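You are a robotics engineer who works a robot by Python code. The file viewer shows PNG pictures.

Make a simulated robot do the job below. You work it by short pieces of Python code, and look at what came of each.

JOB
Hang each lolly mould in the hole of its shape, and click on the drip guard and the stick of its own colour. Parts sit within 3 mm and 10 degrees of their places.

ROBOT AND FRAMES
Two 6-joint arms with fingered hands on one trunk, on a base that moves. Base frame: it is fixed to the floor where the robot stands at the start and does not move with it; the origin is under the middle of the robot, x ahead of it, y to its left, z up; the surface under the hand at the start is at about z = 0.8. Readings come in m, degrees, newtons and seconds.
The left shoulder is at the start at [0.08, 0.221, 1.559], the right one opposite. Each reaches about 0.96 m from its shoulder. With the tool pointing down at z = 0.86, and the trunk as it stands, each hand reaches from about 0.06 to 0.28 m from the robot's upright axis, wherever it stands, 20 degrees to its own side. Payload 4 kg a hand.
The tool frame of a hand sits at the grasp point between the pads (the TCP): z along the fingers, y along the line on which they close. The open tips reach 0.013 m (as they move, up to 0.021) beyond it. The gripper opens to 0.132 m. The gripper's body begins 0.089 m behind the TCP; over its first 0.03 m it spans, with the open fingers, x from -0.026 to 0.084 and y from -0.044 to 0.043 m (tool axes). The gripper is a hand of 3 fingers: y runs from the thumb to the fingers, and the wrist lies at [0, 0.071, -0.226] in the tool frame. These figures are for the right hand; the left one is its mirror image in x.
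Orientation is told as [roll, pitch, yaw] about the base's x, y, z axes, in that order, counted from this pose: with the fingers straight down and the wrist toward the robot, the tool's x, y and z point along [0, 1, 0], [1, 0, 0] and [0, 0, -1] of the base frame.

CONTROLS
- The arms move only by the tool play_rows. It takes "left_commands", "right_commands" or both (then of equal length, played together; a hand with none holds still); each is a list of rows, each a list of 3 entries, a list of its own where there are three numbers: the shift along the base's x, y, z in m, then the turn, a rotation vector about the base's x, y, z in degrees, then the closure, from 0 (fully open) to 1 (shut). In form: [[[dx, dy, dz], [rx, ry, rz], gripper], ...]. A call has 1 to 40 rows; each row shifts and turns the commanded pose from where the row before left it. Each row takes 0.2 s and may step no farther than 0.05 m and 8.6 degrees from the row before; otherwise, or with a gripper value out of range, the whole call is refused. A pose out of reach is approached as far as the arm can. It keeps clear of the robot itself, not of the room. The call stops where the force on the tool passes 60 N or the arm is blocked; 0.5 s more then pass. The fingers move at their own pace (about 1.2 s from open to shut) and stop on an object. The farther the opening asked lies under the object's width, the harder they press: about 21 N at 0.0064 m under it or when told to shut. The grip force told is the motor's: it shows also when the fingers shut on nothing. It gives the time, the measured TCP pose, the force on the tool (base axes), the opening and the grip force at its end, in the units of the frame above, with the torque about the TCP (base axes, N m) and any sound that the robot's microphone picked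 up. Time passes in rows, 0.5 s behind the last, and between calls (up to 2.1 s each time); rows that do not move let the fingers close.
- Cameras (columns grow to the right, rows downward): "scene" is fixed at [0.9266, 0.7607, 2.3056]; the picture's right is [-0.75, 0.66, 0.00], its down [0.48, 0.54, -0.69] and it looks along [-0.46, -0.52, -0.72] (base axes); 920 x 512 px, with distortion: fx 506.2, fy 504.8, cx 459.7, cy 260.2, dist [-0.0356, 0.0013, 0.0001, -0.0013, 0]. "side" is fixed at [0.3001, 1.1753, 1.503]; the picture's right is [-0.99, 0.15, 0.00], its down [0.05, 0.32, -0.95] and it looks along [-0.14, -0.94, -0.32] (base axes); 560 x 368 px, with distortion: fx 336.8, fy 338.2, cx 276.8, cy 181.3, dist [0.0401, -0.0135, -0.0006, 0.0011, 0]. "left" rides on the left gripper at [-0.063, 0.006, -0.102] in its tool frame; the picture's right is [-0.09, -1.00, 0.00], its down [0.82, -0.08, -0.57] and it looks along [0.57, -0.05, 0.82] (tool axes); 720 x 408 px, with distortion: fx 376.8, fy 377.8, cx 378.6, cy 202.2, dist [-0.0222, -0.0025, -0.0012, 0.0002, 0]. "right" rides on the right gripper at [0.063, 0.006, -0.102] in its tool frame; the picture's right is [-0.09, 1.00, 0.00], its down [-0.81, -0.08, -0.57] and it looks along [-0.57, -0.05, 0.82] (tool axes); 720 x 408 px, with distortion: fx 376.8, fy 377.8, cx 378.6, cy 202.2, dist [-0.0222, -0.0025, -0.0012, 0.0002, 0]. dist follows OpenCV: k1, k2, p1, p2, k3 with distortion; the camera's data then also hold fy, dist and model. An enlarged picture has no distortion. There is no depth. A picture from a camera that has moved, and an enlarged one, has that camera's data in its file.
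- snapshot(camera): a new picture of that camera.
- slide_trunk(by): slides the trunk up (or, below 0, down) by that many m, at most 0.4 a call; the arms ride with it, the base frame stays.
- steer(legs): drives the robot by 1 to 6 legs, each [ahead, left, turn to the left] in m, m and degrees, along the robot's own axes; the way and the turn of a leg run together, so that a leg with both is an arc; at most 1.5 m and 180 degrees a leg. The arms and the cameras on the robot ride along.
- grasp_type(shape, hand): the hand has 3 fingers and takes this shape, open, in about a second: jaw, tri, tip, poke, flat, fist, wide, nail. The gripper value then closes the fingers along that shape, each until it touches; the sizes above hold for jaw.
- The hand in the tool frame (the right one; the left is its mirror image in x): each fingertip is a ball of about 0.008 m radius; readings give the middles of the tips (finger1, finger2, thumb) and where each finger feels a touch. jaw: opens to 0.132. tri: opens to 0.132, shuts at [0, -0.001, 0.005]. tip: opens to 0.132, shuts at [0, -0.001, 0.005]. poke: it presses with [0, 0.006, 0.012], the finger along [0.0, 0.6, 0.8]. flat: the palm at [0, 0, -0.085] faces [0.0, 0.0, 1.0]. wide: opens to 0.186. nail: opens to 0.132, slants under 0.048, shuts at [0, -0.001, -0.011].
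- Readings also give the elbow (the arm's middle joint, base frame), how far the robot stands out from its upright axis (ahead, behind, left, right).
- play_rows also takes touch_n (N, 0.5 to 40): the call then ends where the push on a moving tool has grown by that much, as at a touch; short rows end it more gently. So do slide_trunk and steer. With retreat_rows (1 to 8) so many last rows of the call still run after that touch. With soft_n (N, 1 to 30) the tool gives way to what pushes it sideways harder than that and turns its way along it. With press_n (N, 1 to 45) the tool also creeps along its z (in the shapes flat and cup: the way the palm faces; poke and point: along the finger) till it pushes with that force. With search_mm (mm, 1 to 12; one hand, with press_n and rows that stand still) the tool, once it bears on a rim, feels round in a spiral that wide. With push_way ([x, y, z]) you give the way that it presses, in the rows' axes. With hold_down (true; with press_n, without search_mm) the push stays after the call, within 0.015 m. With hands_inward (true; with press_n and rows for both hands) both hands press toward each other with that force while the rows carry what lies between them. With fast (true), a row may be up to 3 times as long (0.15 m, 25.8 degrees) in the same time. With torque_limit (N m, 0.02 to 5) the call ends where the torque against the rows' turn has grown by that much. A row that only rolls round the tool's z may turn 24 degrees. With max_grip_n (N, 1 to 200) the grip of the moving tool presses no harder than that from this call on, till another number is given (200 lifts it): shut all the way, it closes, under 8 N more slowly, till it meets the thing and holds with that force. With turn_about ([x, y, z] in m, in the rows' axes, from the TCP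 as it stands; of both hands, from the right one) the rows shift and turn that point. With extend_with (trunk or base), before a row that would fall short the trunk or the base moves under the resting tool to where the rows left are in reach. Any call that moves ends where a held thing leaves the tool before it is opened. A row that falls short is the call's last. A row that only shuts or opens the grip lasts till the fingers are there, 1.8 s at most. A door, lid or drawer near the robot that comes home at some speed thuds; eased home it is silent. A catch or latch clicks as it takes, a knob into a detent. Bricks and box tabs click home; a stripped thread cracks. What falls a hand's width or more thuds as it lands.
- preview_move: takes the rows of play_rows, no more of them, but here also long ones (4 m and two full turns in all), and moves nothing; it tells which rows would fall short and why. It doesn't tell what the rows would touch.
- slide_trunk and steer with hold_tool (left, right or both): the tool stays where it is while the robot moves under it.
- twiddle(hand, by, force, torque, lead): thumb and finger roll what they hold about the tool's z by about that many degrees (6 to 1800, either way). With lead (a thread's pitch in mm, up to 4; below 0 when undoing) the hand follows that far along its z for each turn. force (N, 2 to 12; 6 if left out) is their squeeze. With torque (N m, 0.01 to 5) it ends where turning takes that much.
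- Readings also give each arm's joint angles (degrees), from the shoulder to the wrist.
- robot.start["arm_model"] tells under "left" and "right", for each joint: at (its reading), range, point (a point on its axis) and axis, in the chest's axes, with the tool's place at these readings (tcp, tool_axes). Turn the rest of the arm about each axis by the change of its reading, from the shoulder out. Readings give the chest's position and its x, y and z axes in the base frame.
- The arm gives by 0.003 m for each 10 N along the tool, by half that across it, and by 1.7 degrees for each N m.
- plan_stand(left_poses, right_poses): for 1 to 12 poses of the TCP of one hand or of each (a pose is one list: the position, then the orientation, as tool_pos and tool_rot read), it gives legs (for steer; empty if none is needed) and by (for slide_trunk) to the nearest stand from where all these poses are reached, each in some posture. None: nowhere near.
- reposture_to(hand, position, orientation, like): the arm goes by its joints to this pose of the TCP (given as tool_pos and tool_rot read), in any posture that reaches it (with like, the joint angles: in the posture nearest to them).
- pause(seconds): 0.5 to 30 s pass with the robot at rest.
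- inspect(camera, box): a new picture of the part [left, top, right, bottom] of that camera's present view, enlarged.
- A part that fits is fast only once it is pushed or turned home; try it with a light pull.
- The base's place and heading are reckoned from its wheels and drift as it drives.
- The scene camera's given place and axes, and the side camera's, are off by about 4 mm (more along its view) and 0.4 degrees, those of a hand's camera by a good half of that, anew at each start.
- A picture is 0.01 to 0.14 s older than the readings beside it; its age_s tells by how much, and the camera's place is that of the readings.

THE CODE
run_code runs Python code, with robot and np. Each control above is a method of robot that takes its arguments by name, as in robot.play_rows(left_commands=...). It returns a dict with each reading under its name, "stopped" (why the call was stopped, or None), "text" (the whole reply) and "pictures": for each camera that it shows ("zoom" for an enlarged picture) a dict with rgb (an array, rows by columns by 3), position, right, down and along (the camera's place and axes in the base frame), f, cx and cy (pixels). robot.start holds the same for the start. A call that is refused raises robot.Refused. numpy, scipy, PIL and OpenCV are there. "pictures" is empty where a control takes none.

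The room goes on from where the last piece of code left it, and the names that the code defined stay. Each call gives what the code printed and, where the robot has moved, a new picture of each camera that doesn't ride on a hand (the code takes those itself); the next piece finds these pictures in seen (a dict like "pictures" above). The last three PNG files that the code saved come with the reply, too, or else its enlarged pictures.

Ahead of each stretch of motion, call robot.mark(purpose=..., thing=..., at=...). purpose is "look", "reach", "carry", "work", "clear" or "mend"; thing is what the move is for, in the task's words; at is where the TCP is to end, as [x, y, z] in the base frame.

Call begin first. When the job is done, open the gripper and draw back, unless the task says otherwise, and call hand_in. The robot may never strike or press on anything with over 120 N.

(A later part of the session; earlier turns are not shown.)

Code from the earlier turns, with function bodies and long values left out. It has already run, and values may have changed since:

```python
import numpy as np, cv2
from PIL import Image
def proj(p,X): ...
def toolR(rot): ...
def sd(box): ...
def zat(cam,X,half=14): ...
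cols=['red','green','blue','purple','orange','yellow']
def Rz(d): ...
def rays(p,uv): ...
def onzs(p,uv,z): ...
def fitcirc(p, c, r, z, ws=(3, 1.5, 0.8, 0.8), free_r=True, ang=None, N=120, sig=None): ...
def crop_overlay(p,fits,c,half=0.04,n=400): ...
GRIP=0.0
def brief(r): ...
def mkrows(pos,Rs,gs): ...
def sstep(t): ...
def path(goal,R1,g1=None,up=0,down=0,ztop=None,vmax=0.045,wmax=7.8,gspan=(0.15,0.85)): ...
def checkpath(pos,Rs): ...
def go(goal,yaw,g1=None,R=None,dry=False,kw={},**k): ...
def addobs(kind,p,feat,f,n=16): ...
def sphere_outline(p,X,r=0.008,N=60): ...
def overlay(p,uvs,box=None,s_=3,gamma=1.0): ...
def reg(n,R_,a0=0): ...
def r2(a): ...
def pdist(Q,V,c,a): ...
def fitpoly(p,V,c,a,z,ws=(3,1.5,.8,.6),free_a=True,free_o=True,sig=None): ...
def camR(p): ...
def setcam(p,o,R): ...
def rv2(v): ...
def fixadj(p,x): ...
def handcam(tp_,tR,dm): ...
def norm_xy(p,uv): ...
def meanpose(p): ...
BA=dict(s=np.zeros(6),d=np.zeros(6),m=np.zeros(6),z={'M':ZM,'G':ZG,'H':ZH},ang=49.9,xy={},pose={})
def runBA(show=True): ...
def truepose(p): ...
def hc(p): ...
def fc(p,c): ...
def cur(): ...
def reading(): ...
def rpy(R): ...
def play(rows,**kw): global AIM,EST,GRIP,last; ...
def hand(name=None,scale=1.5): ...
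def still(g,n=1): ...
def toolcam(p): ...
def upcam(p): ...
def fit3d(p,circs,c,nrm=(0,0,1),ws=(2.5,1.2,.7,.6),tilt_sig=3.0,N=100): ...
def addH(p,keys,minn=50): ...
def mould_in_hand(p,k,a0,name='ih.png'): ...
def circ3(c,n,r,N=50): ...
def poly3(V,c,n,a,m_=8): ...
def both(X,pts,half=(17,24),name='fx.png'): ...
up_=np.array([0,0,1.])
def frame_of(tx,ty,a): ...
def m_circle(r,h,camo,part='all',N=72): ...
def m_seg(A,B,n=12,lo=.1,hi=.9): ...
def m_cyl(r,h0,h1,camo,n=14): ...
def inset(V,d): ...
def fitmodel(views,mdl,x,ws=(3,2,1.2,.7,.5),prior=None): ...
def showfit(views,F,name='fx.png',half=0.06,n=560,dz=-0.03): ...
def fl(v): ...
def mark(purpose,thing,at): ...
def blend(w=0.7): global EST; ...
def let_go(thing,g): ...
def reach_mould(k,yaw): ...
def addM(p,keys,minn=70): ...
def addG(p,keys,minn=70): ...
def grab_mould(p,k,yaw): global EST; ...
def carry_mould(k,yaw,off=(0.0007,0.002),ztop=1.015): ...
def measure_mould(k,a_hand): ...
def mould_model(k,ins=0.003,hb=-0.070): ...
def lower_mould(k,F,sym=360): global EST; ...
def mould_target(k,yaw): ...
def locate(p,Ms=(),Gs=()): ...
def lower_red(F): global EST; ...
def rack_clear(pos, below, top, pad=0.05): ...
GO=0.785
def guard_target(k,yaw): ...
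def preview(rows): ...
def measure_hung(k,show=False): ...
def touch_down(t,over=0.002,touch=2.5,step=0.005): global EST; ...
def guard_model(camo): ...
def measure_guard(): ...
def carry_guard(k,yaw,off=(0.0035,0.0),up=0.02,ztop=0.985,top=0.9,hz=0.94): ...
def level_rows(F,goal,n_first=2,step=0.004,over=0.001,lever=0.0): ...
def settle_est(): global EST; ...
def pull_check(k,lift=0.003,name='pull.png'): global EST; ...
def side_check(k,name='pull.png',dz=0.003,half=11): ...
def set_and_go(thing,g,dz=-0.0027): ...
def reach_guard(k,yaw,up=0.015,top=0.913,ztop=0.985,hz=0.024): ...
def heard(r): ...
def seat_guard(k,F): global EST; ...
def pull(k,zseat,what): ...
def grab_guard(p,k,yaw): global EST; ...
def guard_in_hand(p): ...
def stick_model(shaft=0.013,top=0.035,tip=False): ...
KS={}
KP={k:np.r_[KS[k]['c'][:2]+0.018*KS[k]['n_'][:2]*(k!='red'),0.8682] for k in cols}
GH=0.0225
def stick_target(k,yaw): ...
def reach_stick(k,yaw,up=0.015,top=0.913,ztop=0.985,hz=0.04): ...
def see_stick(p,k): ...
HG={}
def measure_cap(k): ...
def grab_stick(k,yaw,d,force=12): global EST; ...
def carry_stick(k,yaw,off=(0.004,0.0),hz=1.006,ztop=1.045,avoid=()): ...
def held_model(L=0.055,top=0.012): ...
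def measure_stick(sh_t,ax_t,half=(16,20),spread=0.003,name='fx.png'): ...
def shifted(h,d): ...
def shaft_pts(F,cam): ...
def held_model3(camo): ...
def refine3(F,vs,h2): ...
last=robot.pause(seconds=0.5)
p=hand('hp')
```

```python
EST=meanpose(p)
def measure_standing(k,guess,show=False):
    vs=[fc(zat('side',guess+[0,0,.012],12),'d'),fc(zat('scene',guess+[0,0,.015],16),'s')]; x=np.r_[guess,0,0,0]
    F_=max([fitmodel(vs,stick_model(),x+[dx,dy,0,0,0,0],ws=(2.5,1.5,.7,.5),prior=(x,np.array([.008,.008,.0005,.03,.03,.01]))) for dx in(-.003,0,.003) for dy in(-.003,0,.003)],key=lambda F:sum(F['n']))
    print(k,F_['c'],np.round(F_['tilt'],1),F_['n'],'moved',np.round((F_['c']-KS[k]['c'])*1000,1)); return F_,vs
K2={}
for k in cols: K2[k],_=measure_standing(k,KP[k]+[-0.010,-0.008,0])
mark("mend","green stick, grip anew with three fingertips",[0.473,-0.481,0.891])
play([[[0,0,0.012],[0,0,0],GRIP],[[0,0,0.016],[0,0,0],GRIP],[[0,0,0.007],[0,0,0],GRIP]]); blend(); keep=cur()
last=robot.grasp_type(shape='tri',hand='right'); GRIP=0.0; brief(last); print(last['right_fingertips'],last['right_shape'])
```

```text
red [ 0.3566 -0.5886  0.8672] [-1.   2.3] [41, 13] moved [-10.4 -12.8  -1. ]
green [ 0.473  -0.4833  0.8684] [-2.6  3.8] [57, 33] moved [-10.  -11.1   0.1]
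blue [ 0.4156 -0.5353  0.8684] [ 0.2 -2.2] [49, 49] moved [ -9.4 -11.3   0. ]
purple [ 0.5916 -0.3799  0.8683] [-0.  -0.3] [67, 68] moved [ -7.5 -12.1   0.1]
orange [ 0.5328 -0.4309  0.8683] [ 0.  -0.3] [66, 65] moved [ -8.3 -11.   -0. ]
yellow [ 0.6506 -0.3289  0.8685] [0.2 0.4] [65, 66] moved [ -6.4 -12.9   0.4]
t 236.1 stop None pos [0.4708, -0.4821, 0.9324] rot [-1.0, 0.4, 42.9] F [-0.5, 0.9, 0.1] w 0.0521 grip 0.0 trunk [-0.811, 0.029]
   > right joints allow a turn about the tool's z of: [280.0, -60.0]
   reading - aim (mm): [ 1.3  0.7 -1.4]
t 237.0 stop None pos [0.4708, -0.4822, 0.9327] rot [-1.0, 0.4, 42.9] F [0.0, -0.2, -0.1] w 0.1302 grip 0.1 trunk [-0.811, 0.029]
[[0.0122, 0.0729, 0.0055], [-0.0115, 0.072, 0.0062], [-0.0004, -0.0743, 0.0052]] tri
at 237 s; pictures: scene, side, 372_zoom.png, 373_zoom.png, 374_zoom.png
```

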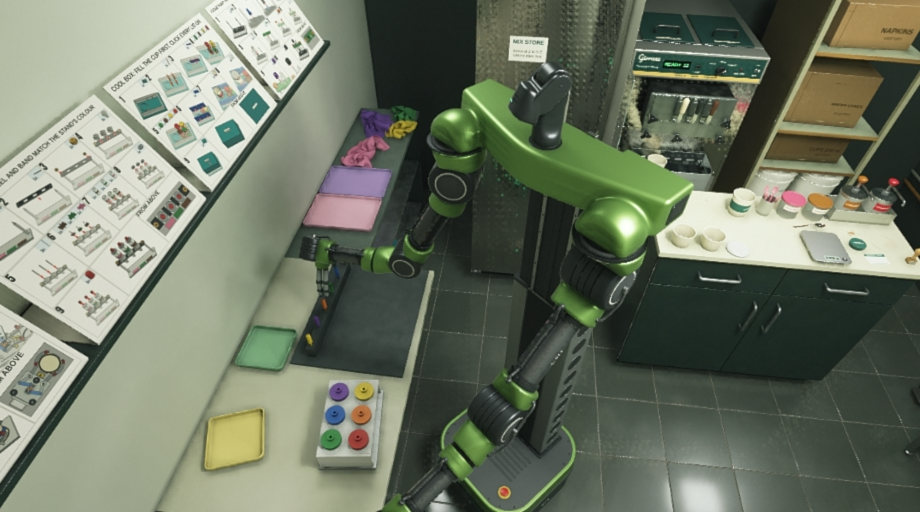

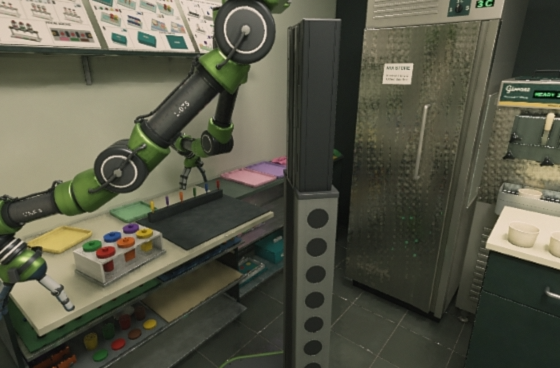

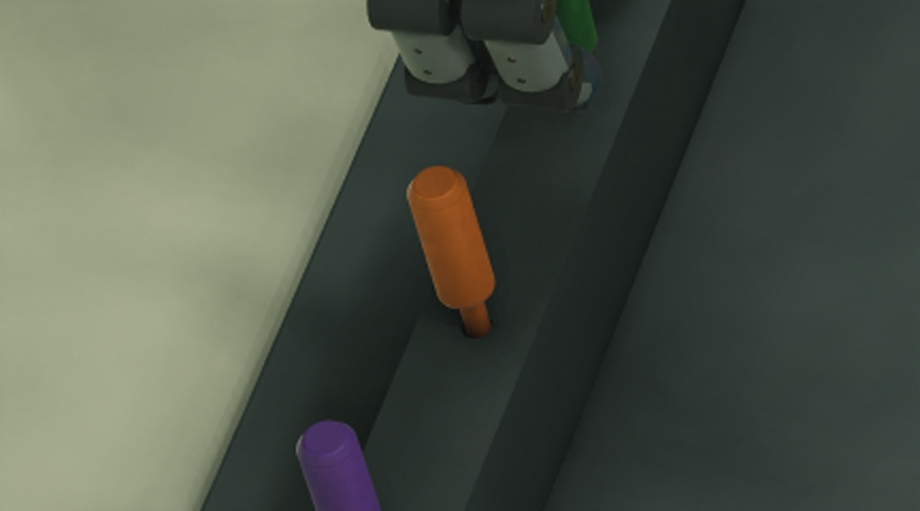

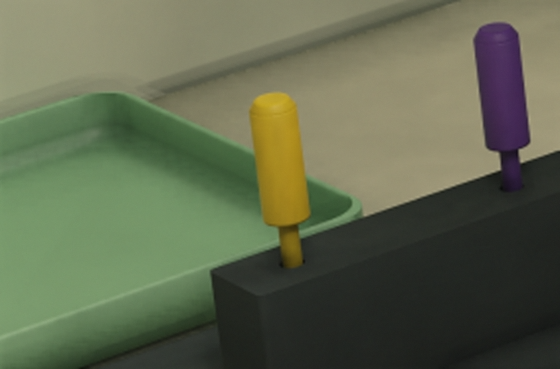

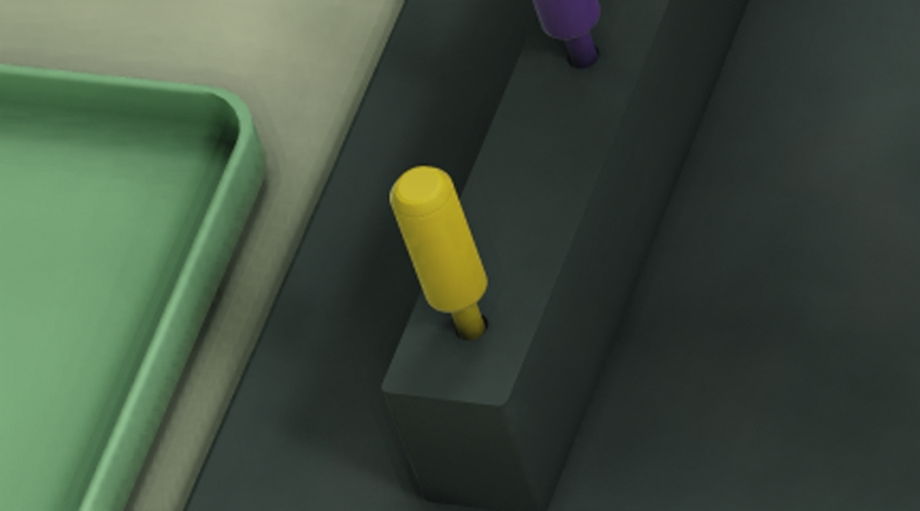

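```python
EST=keep
for k in cols: KP[k]=np.r_[K2[k]['c'][:2],0.8683]
t=stick_target('green',43); pos,Rs,gs=path(t+[0,0,0.04],toolR([0,0,43]),GO)
rows=mkrows(pos,Rs,gs)+still(GO,2); play(rows); blend(); print(last['right_fingertips'],last['right_shape'])
p=hand('hp'); d=see_stick(p,'green')
```

```text
t 238.4 stop None pos [0.4707, -0.4848, 0.9302] rot [-0.4, 0.1, 42.9] F [0.0, 0.1, -0.2] w 0.0457 grip 1.9 trunk [-0.811, 0.029]
   > right_mean force: [-0.06, 0.04, 0.01]
   > right joints allow a turn about the tool's z of: [280.0, -60.0]
   reading - aim (mm): [-0.1  0.5 -0.6]
[[0.0123, 0.033, 0.0062], [-0.0126, 0.0296, 0.0047], [-0.0009, -0.033, 0.0048]] tri
stick seen off (mm) [-0.4  0.9  0. ] [53]
at 239 s; pictures: scene, side, hp.png, fit.png
```

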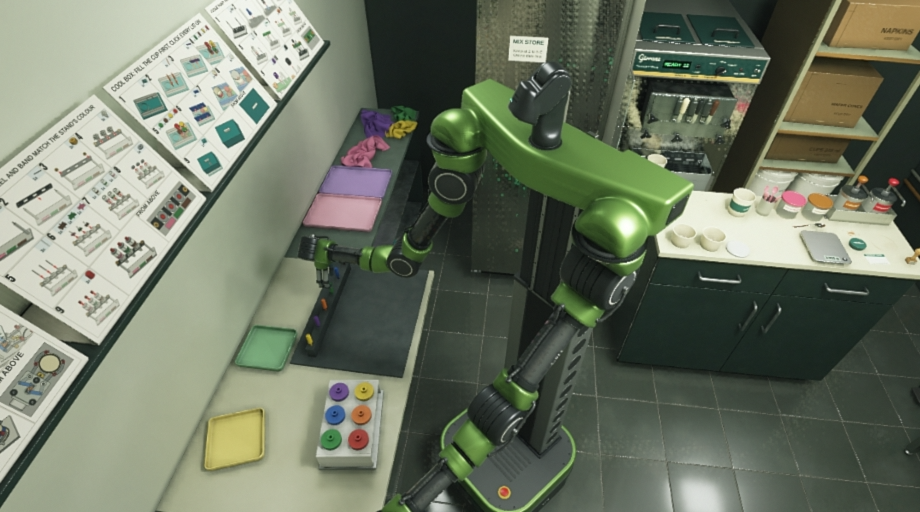

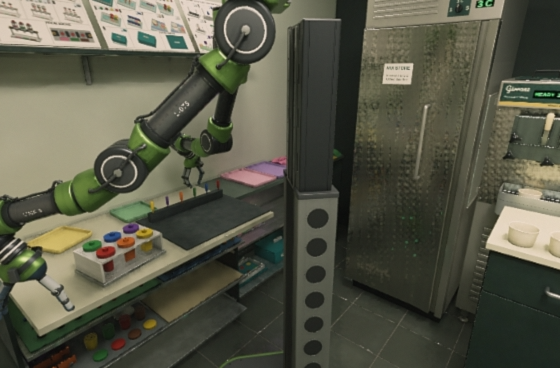

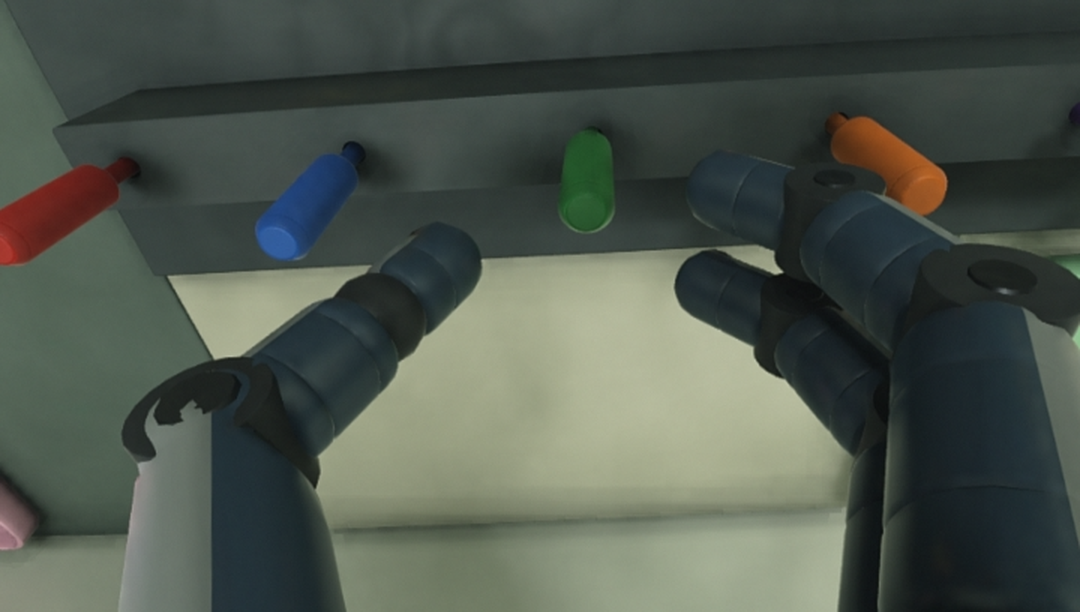

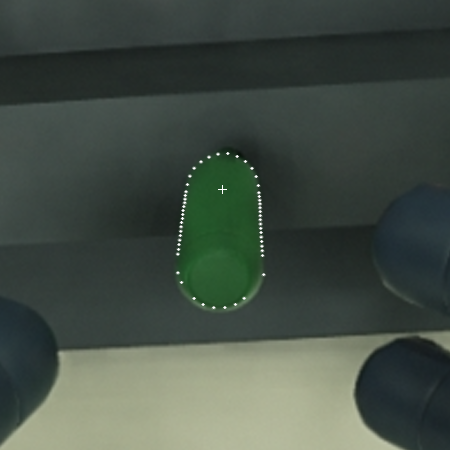

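```python
GS=0.968
def grab_stick(k,yaw,d,force=5.5):
    global EST
    EST=(cur()[0]-0.7*np.r_[d[:2],0],cur()[1])
    pos,Rs,gs=path(stick_target(k,yaw),toolR([0,0,yaw]),down=0.028)
    play(mkrows(pos,Rs,gs)+still(GRIP,1)+still(GS,4),max_grip_n=force); blend(); print(last['right_fingertips'])
grab_stick('green',43,d)
p=hand('hp0'); last=robot.pause(seconds=1.5); brief(last); print(last['right_fingertips'])
p=hand('hp')
```

```text
t 241.8 stop None pos [0.4711, -0.4843, 0.8914] rot [0.1, 0.1, 42.8] F [-0.3, -0.1, -0.5] w 0.0083 grip 4.5 trunk [-0.811, 0.029]
   > right_mean force: [-0.04, 0.09, 0.25]
   > right_touch: [[0.005, 0.0061, 0.0044], [-0.0061, 0.0076, 0.0057], [-0.0014, -0.0034, 0.0025]]
   > right joints allow a turn about the tool's z of: [60.0, -60.0]
   reading - aim (mm): [0.3 1.  0.6]
[[0.0127, 0.0109, 0.0049], [-0.0117, 0.0105, 0.0047], [0.0002, -0.0109, 0.0034]]
t 243.3 stop None pos [0.4711, -0.4843, 0.8914] rot [0.1, 0.1, 42.8] F [-0.1, -0.3, 0.6] w 0.0081 grip 5.3 trunk [-0.811, 0.029]
   > right_mean force: [0.13, 0.08, -0.02]
   > right_touch: [[0.0059, 0.0069, 0.0041], [-0.0064, 0.007, 0.0045], [-0.001, -0.0041, 0.0026]]
[[0.0128, 0.0096, 0.0056], [-0.0117, 0.0105, 0.0047], [0.0002, -0.0109, 0.0034]]
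at 243 s; pictures: scene, side, hp0.png, hp.png
```

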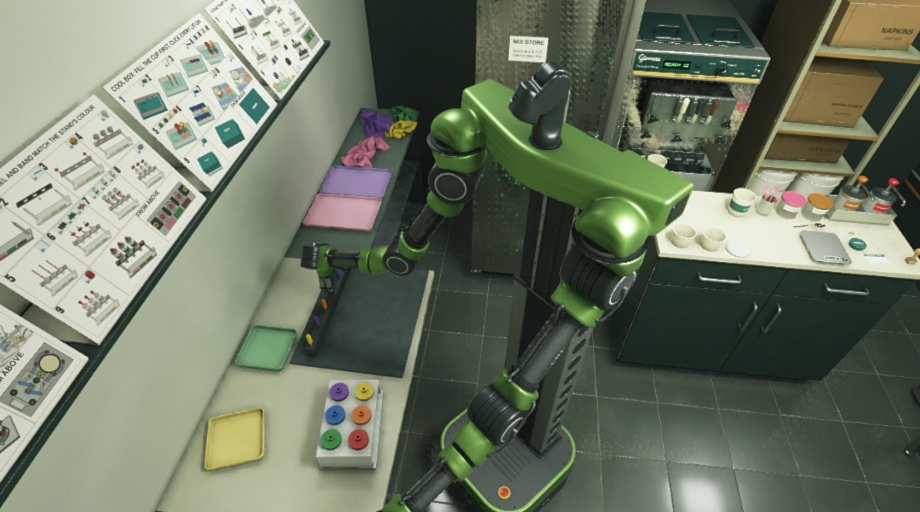

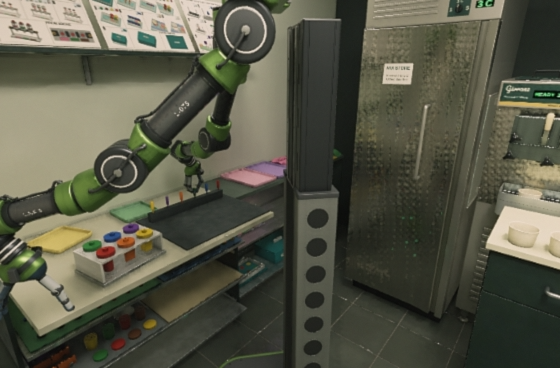

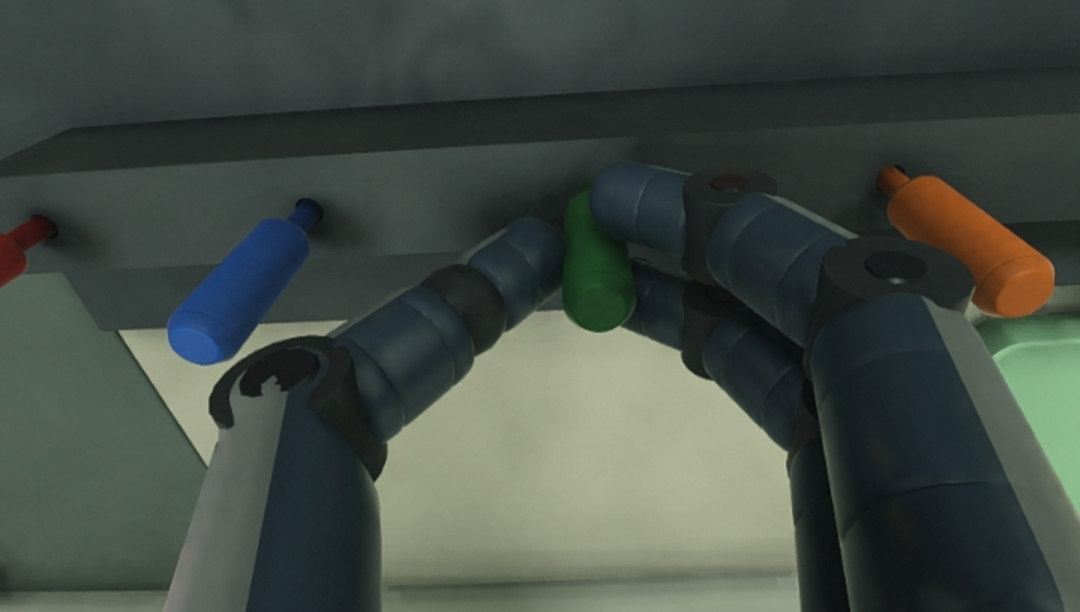

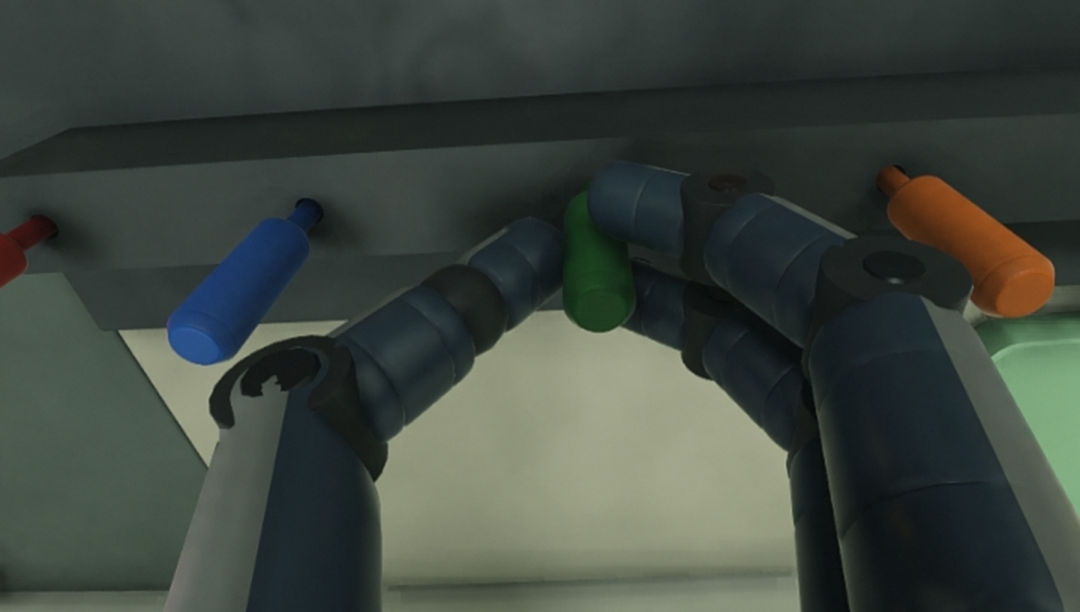

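```python
def carry_stick(k,yaw,off=(0.003,0.0),hz=1.006,ztop=1.035,avoid=()):
    hov=np.r_[HG[k][:2],hz]-Rz(yaw)@[off[0],off[1],0]
    mark("carry",k+" stick into the "+k+" drip guard",[hov[0],hov[1],0.912+GH])
    pos,Rs,gs=path(hov,toolR([0,0,yaw]),None,up=0.065,ztop=ztop,vmax=0.04); ck=checkpath(pos,Rs); cl=rack_clear(pos,GH+0.0595,0.913,0.02); rows=mkrows(pos,Rs,gs)+still(GRIP,1); pv=preview(rows)
    Pp=np.vstack([np.linspace(a,b,8) for a,b in zip(pos[:-1],pos[1:])]); near=min([np.linalg.norm(Pp[:,:2]-q[:2],axis=1).min() for q in avoid]+[9])
    print(len(rows),ck,'clear',cl,'nearest standing stick',round(near,3),pv); assert ck[0]>1 and cl>0.006 and pv.startswith('every') and near>0.018 and GRIP==GS
    play(rows); print(last['right_fingertips'])
    assert last['stopped'] is None
    blend()
carry_stick('green',145,avoid=[KP[k] for k in cols if k!='green'])
p=hand('hp'); F,vs=measure_stick(np.array([0,0.003,GH]),np.array([0,0,-1.])); print(HG['green'])
```

```text
22 (np.float64(26.0), np.float64(57.2), array([ -11.,   16.,    0.,   84.,  -29.,  -72., -132.])) clear 0.0175 nearest standing stick 0.025 every row is in reach
t 249.0 stop None pos [0.7827, 0.0335, 1.0074] rot [0.2, 0.0, 144.9] F [-0.5, -0.5, 0.2] w 0.0076 grip 6.0 trunk [-0.811, 0.029]
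   > right_touch: [[0.0059, 0.0063, 0.0049], [-0.0073, 0.0057, 0.0048], [-0.0005, -0.004, 0.003]]
   > right joints allow a turn about the tool's z of: [80.0, -30.0]
   reading - aim (mm): [-1.   0.8  1.4]
[[0.012, 0.0094, 0.004], [-0.0117, 0.0105, 0.0047], [0.0002, -0.0109, 0.0034]]
shoulder [0.781  0.0354 0.9843] tip [0.7816 0.0337 0.9248] tilt [-0.49  1.6 ] [85, 52] in tool [-0.7  3.4 22.1]
[0.7813 0.0344 0.9019]
at 249 s; pictures: scene, side, hp.png, fx.png
```

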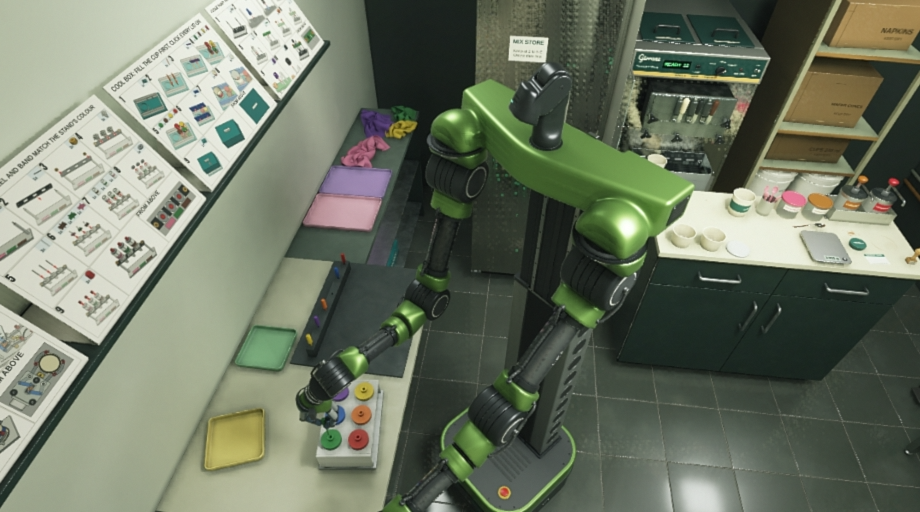

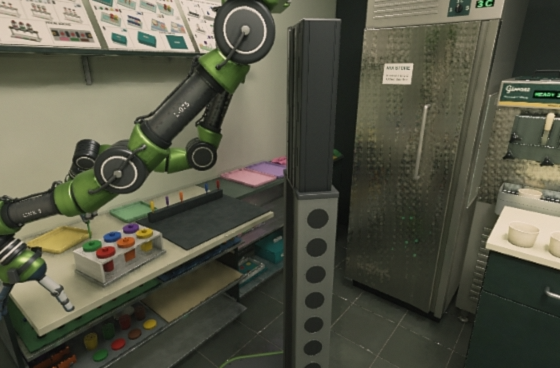

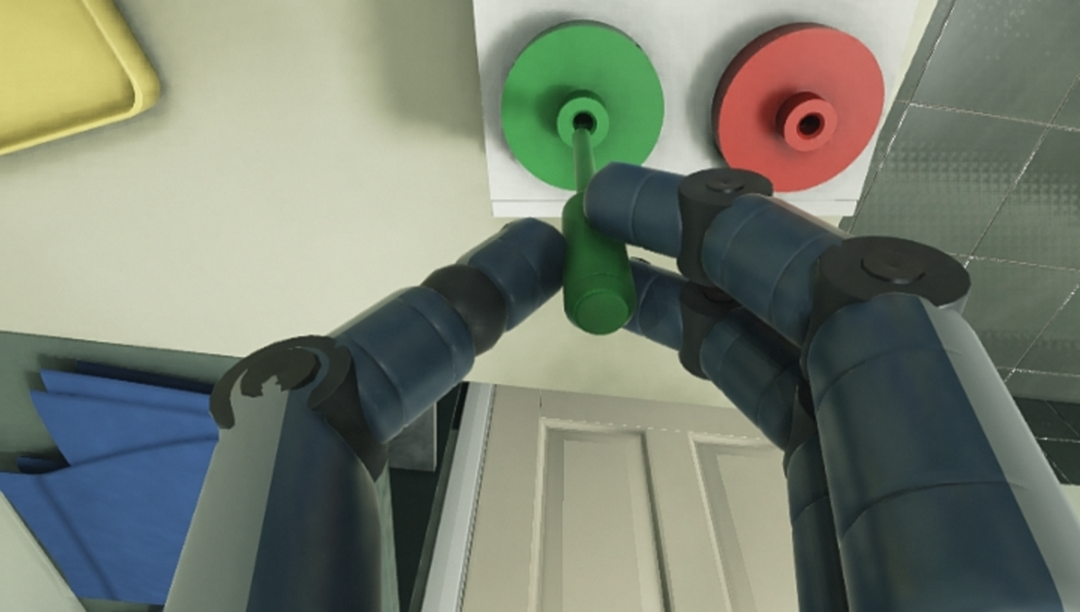

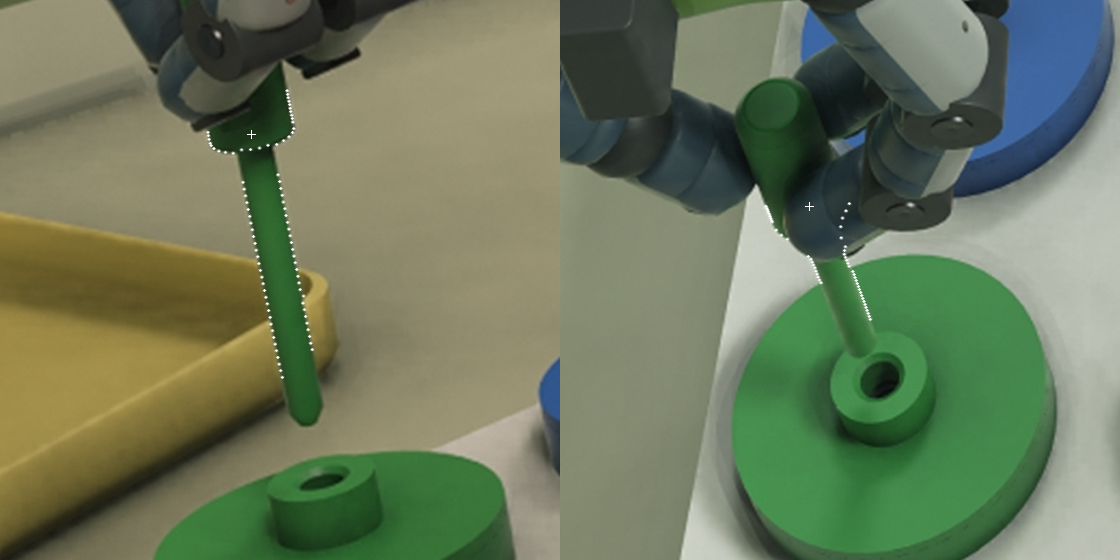

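```python
def held_model3(camo):
    el=camo[2]/np.hypot(*camo[:2])
    if np.linalg.norm(camo)<0.4:
        parts=[m_cyl(.003,-.055,-.022,camo,14),m_circle(.003,-.056,camo,'near',16),m_cyl(.007,.022,.036,camo,7),m_circle(.0048,.040,camo,'all',20)]
    elif el<0.8:
        parts=[m_cyl(.007,0,.008,camo,8),m_cyl(.003,-.054,-0.004,camo,26),m_circle(.007,0,camo,'near',30)]
    else:
        parts=[m_cyl(.003,-.054,-0.02,camo,16),m_cyl(.007,.022,.036,camo,8),m_circle(.0048,.040,camo,'all',24)]
    return np.vstack([q[0] for q in parts]),np.vstack([q[1] for q in parts])
def stick_over(k,p):
    F,vs=measure_stick(np.array([0,0.003,GH]),np.array([0,0,-1.]),half=(18,24),spread=0.002)
    h=setcam(p,*handcam(*cur(),BA['m'])); fh=fitcirc(h,HG[k],0.0295,HG[k][2],ws=(3,2,1,.7),free_r=False); off=HG[k]-fh['c']; print('hand camera shift (mm)',np.round(off*1000,1),fh['n'])
    h2=shifted(h,off); x0=F['x']; pr=(x0,np.array([.005,.005,.003,.1,.1,.01]))
    F3=max([fitmodel(vs+[h2],held_model3,x0+[0,dy,0,0,ty,0],ws=(1.5,1,.6,.5),prior=pr) for dy in(-.0015,0,.0015) for ty in(-.03,0,.03)],key=lambda F:F['n'][0]+F['n'][1]+1.5*F['n'][2])
    F3['tip']=F3['c']-0.0595*F3['n_']; print('3 views: shoulder',F3['c'],'tip - hole (mm)',np.round((F3['tip']-HG[k]-[0,0,.01])*1000,1),'tilt',np.round(F3['tilt'],2),F3['n'])
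    ims=[crop_overlay(q,[o],F3['c']-[0,0,dz],hf,520) for q,o,dz,hf in zip(vs+[h2],F3['views'],(.025,.015,.005),(.052,.055,.035))]
    Image.fromarray(np.hstack(ims)).save('fx.png'); return F3
F3=stick_over('green',p)
```

```text
shoulder [0.7804 0.037  0.9852] tip [0.7825 0.0315 0.926 ] tilt [-2.01  5.24] [80, 53] in tool [-1.6  4.7 21.2]
hand camera shift (mm) [-0.1  0.4  0. ] 99
3 views: shoulder [0.78   0.0377 0.9856] tip - hole (mm) [ 1.3 -2.8 14.6] tilt [-2.51  5.92] [76, 38, 38]
at 249 s; pictures: fx.png
```

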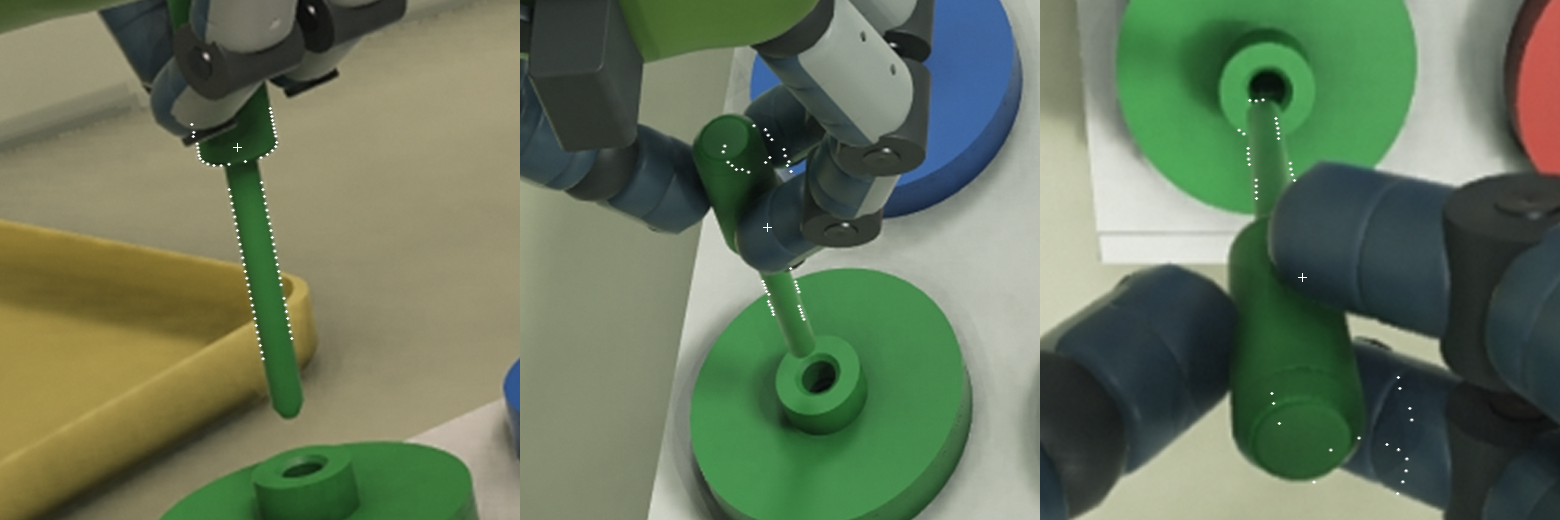

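```python
def stick_over(k,p):
    T=cur(); c=T[0]+T[1]@[0,0.003,GH]
    vs=[fc(zat('side',c-[0,0,.03],18),'d'),fc(zat('scene',c-[0,0,.02],24),'s')]
    h=setcam(p,*handcam(*cur(),BA['m'])); fh=fitcirc(h,HG[k],0.0295,HG[k][2],ws=(3,2,1,.7),free_r=False); off=HG[k]-fh['c']; print('hand camera shift (mm)',np.round(off*1000,1),fh['n'])
    h2=shifted(h,off); x0=np.r_[c+off,0,0,0]; pr=(x0,np.array([.004,.004,.003,.06,.06,.01]))
    starts=[x0+[dx,dy,0,0,0,0] for dx in(-.001,.001) for dy in(-.001,.001)]+[x0+[0,0,0,tx,ty,0] for tx in(-.03,0,.03) for ty in(-.03,0,.03)]
    Fs=sorted([fitmodel(vs+[h2],held_model3,x,ws=(1.8,1.2,.7,.5),prior=pr) for x in starts],key=lambda F:-sum(F['n']))
    for F3 in Fs[:3]:
        F3['tip']=F3['c']-0.0595*F3['n_']; print('shoulder',F3['c'],'tip - hole (mm)',np.round((F3['tip']-HG[k]-[0,0,.01])*1000,1),'tilt',np.round(F3['tilt'],2),F3['n'])
    F3=Fs[0]; ims=[crop_overlay(q,[o],F3['c']-[0,0,dz],hf,520) for q,o,dz,hf in zip(vs+[h2],F3['views'],(.025,.015,.005),(.052,.055,.035))]
    Image.fromarray(np.hstack(ims)).save('fx.png'); return F3
F3=stick_over('green',p)
```

```text
hand camera shift (mm) [-0.1  0.4  0. ] 99
shoulder [0.7811 0.0351 0.984 ] tip - hole (mm) [ 0.5  0.  12.6] tilt [-0.58  0.59] [75, 53, 46]
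shoulder [0.7811 0.0351 0.9841] tip - hole (mm) [ 0.5  0.1 12.6] tilt [-0.58  0.57] [73, 53, 47]
shoulder [0.7811 0.0351 0.9841] tip - hole (mm) [ 0.5  0.1 12.6] tilt [-0.58  0.58] [75, 53, 45]
at 249 s; pictures: fx.png
```

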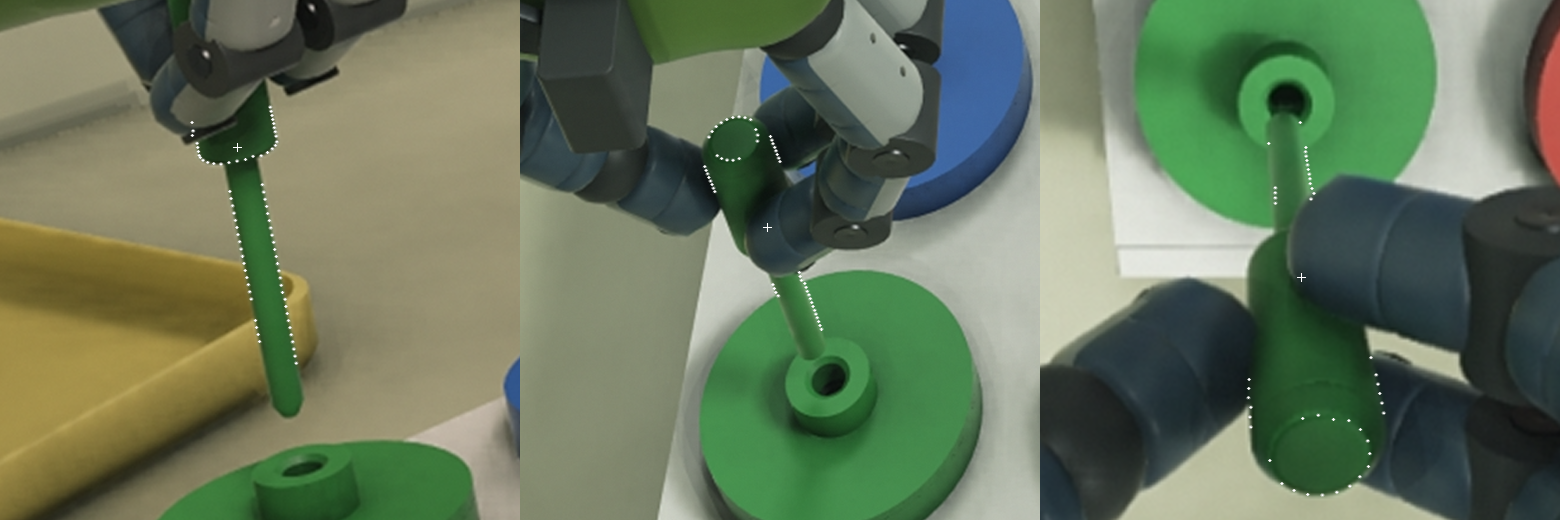

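```python
def lower_stick(k,F3):
    global EST
    rows,zseat=level_rows(F3,HG[k]+[0,0,0.010],step=0.005,over=0.0)
    for r_ in rows: r_[2]=GS
    play(rows,touch_n=5); over=reading()[0][2]-zseat; print('over the seat (mm)',round(over*1000,1))
    cz=AIM[0][2] if last['stopped'] is None else reading()[0][2]-last['right_contact_force'][2]*0.0003
    EST=(np.r_[(0.7*AIM[0]+0.3*reading()[0])[:2],cz],AIM[1]); return over,zseat
over,zs=lower_stick('green',F3)
def side_stick(k,name='pull.png'):
    X=HG[k]; a=fc(zat('side',X+[0,0,0.01],13),'d')
    Image.fromarray(overlay(a,[proj(a,circ3(X,up_,.0295)),proj(a,circ3(X-[0,0,.014],up_,.0295))],s_=1.8,gamma=0.7)).save(name); return a
a=side_stick('green'); p=hand('hp')
```

```text
shift (mm) [  0.4  -0.9 -72.2] level [ 0.59  0.58 -0.  ]
t 252.4 stop None pos [0.7841, 0.0323, 0.9353] rot [-0.2, -0.8, 145.0] F [0.6, 0.9, 1.4] w 0.0077 grip 6.0 trunk [-0.811, 0.029]
   > right_touch: [[0.0047, 0.0059, 0.0045], [-0.0072, 0.0062, 0.004], [-0.0011, -0.003, 0.0028]]
   > right joints allow a turn about the tool's z of: [110.0, -30.0]
   > heard: snap
   reading - aim (mm): [0.3 0.2 1. ]
over the seat (mm) 1.0
at 252 s; pictures: scene, side, pull.png, hp.png
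```

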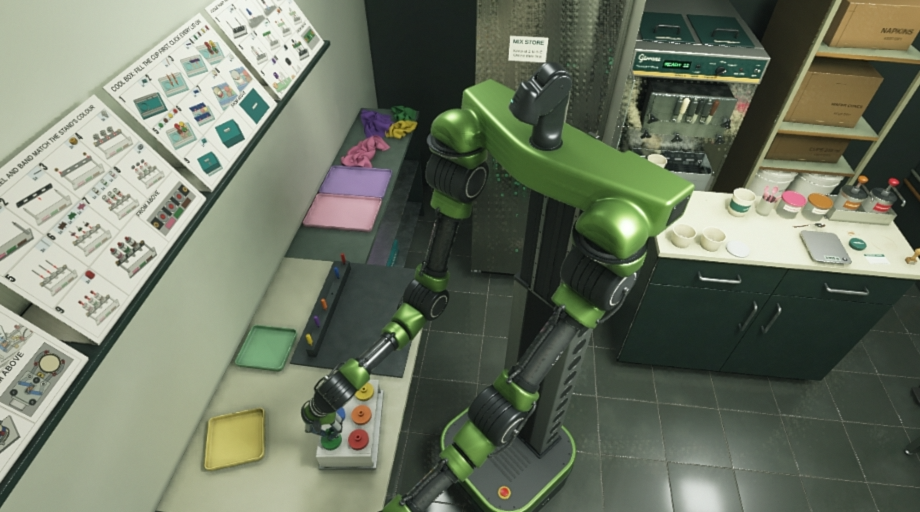

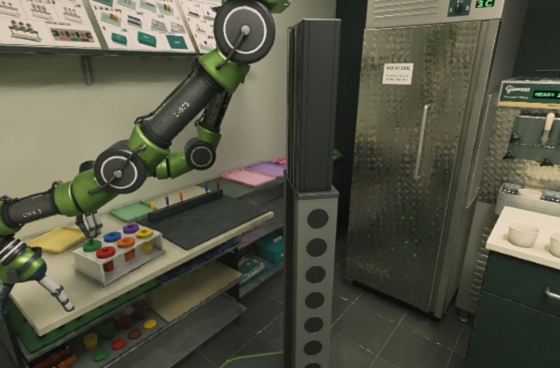

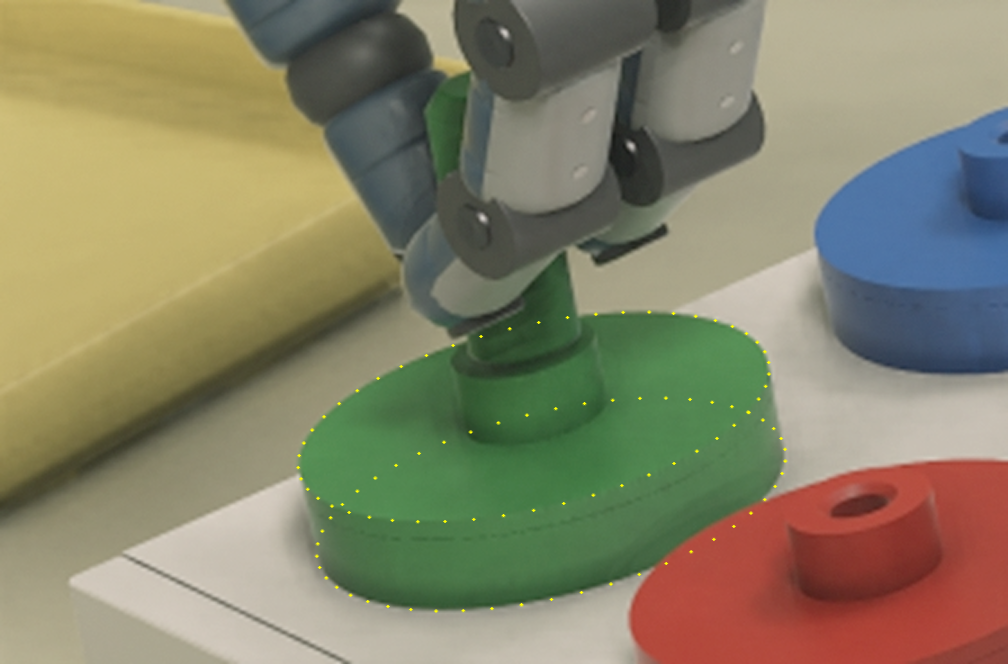

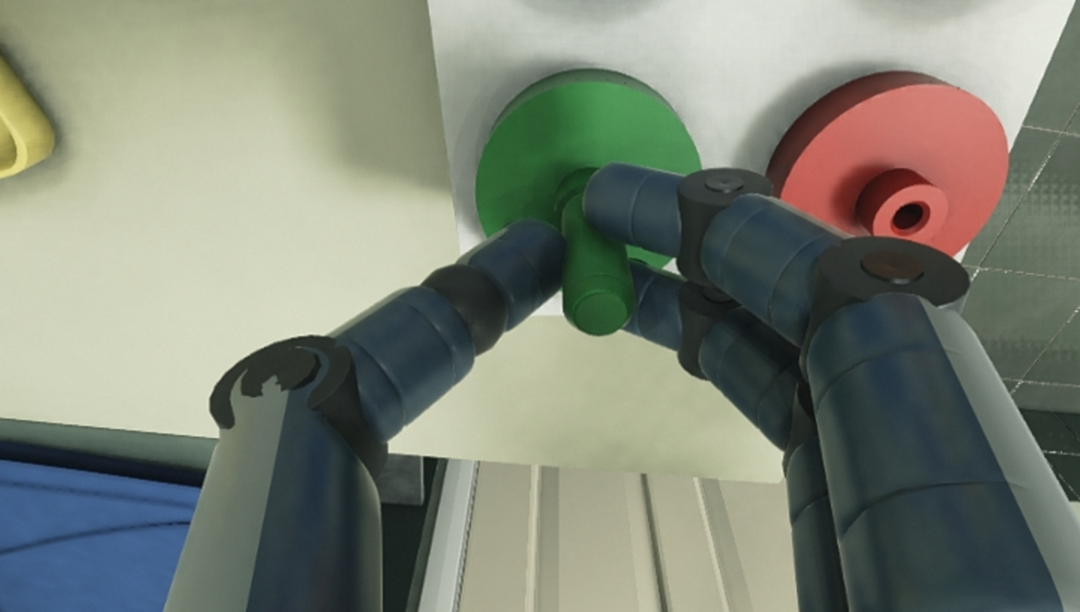

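```python
def pull_stick(k,zseat,lift=0.004):
    dz=zseat+lift-cur()[0][2]; mark("work","light pull on the "+k+" stick to check its click",[*cur()[0][:2],zseat+lift])
    play([[fl([0,0,dz/2]),[0,0,0],GS]]*2+still(GS,2)); blend()
    x=np.r_[HG[k][:2],HG[k][2]+0.003,0,0,0]; vs=[fc(zat('side',x[:3],12),'d'),fc(zat('scene',x[:3],17),'s')]
    def mdl(camo):
        parts=[m_circle(.0295,0,camo),m_circle(.0295,-.014,camo,'near')]
        return np.vstack([q[0] for q in parts]),np.vstack([q[1] for q in parts])
    F_=max([fitmodel(vs,mdl,x+[0,0,dz_,0,0,0],ws=(1.5,1,.6)) for dz_ in(-.003,-.001,.001,.002)],key=lambda F:sum(F['n']))
    d=F_['c']-HG[k]; print('mould and guard moved by (mm)',np.round(d*1000,1),'tilt',np.round(F_['tilt'],1),F_['n']); side_stick(k); return d
d=pull_stick('green',zs)
```

```text
t 253.2 stop None pos [0.7835, 0.0314, 0.9387] rot [-0.2, -0.8, 144.9] F [-0.2, -0.2, -1.3] w 0.0076 grip 5.6 trunk [-0.811, 0.029]
   > right_mean force: [-0.22, 0.18, -0.51]
   > right_touch: [[0.0059, 0.0062, 0.0041], [-0.007, 0.0061, 0.004], [-0.0004, -0.0038, 0.003]]
   > right joints allow a turn about the tool's z of: [110.0, -30.0]
   reading - aim (mm): [-0.4 -0.7  0.4]
mould and guard moved by (mm) [-0.2 -0.2  2.7] tilt [-0.3 -1. ] [90, 79]
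at 253 s; pictures: scene, side, pull.png
```

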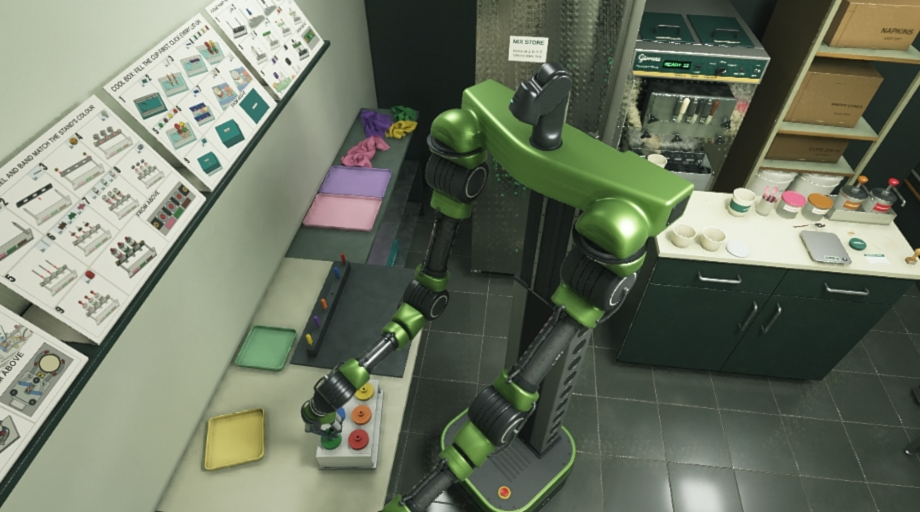

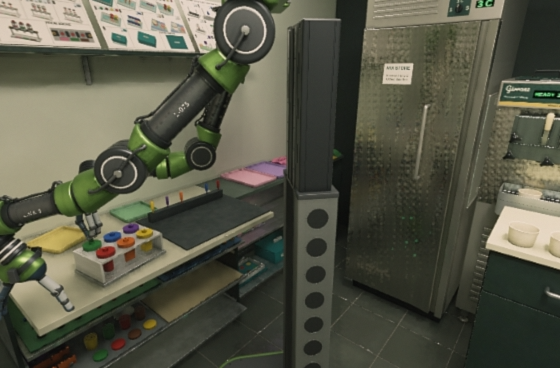

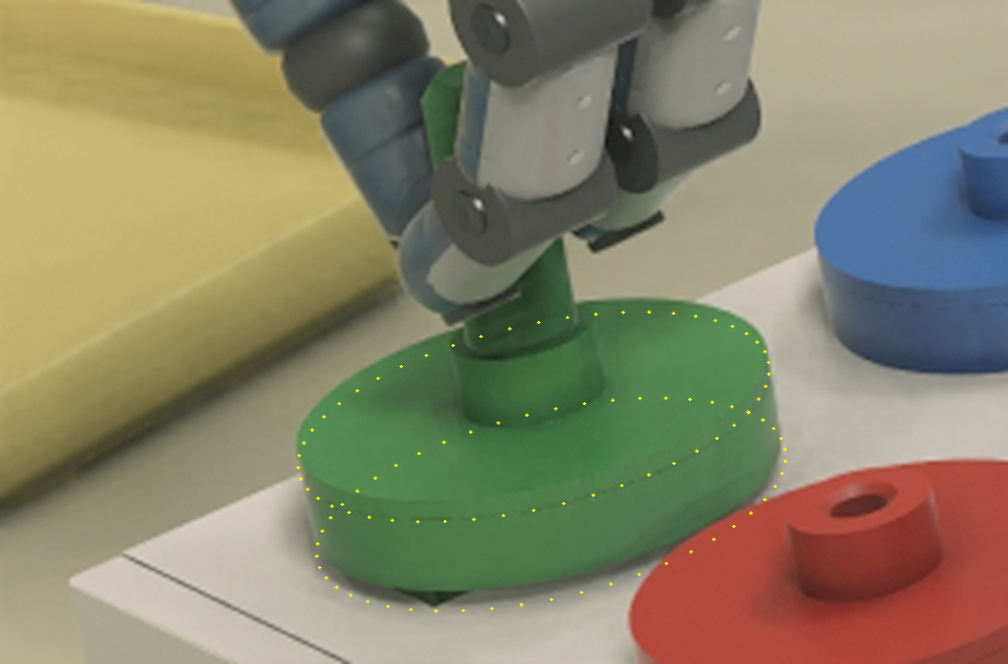

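```python
def set_and_go(thing,g,dz):
    g0=GRIP; mark("clear",thing,cur()[0]+[0,0,dz]); play([[fl([0,0,dz]),[0,0,0],g0]]+still(g0,1)+still(g,1)); blend(0.5)
for k in('red','blue','orange','purple','yellow'):
    K2[k],_=measure_standing(k,KP[k]); KP[k]=np.r_[(K2[k]['c']+0.018*K2[k]['n_']*0.5)[:2],0.8683]
set_and_go("green stick",GO,-d[2]-0.0002)
p=reach_stick('red',58,up=0.042,top=0.953,ztop=1.0); d=see_stick(p,'red')
for k in cols: measure_cap(k)
```

```text
red [ 0.3562 -0.5852  0.8682] [-0.2 -0.6] [38, 55] moved [-10.9  -9.4  -0. ]
blue [ 0.4156 -0.5352  0.8684] [ 0.  -2.6] [48, 62] moved [ -9.4 -11.2   0.1]
orange [ 0.5328 -0.4311  0.8683] [ 0.1 -0.3] [64, 66] moved [ -8.3 -11.2   0. ]
purple [ 0.5916 -0.3801  0.8683] [ 0.1 -0.2] [67, 65] moved [ -7.5 -12.3   0.1]
yellow [ 0.6505 -0.3293  0.8683] [0.2 0.1] [66, 67] moved [ -6.6 -13.2   0.1]
t 254.7 stop None pos [0.785, 0.0308, 0.937] rot [-0.2, -0.8, 145.0] F [0.6, -1.2, 0.8] w 0.029 grip 0.1 trunk [-0.811, 0.029]
   > right_mean force: [0.13, 0.08, -0.11]
   > right joints allow a turn about the tool's z of: [110.0, -30.0]
   reading - aim (mm): [ 1.2 -1.1  1.5]
22 (np.float64(32.9), np.float64(56.0), array([  74.,   26.,    0.,   56.,  -34.,  -58., -120.])) clear 0.0142 every row is in reach
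t 260.1 stop None pos [0.3536, -0.5876, 0.9301] rot [-0.1, -0.1, 58.2] F [-0.2, 0.3, 0.9] w 0.028 grip 0.1 trunk [-0.811, 0.029]
   > right joints allow a turn about the tool's z of: [50.0, -30.0]
   reading - aim (mm): [-0.9  0.3 -0.7]
stick seen off (mm) [-0.5  0.2  2.4] [52]
red disc [0.721  0.086  0.9022] off hole (mm) [-0.4  0.3  0.2] tilt [-0.1 -0.1] [121, 128]
green disc [0.7813 0.0344 0.9019] off hole (mm) [ 0.1 -1.1 -0. ] tilt [0.1 0. ] [106, 115]
blue disc [ 0.7316 -0.0242  0.9021] off hole (mm) [ 0.7 -0.2  0.1] tilt [ 0.1 -0. ] [101, 133]
purple disc [ 0.6814 -0.0836  0.9022] off hole (mm) [0.7 0.1 0.3] tilt [-0.1 -0.2] [103, 131]
orange disc [0.6717 0.0268 0.9019] off hole (mm) [ 0.4  0.8 -0. ] tilt [-0.1 -0. ] [108, 131]
yellow disc [ 0.6213 -0.0337  0.9022] off hole (mm) [ 0.3 -0.1  0.3] tilt [-0.   0.1] [116, 134]
at 260 s; pictures: scene, side, hp.png, fit.png
```

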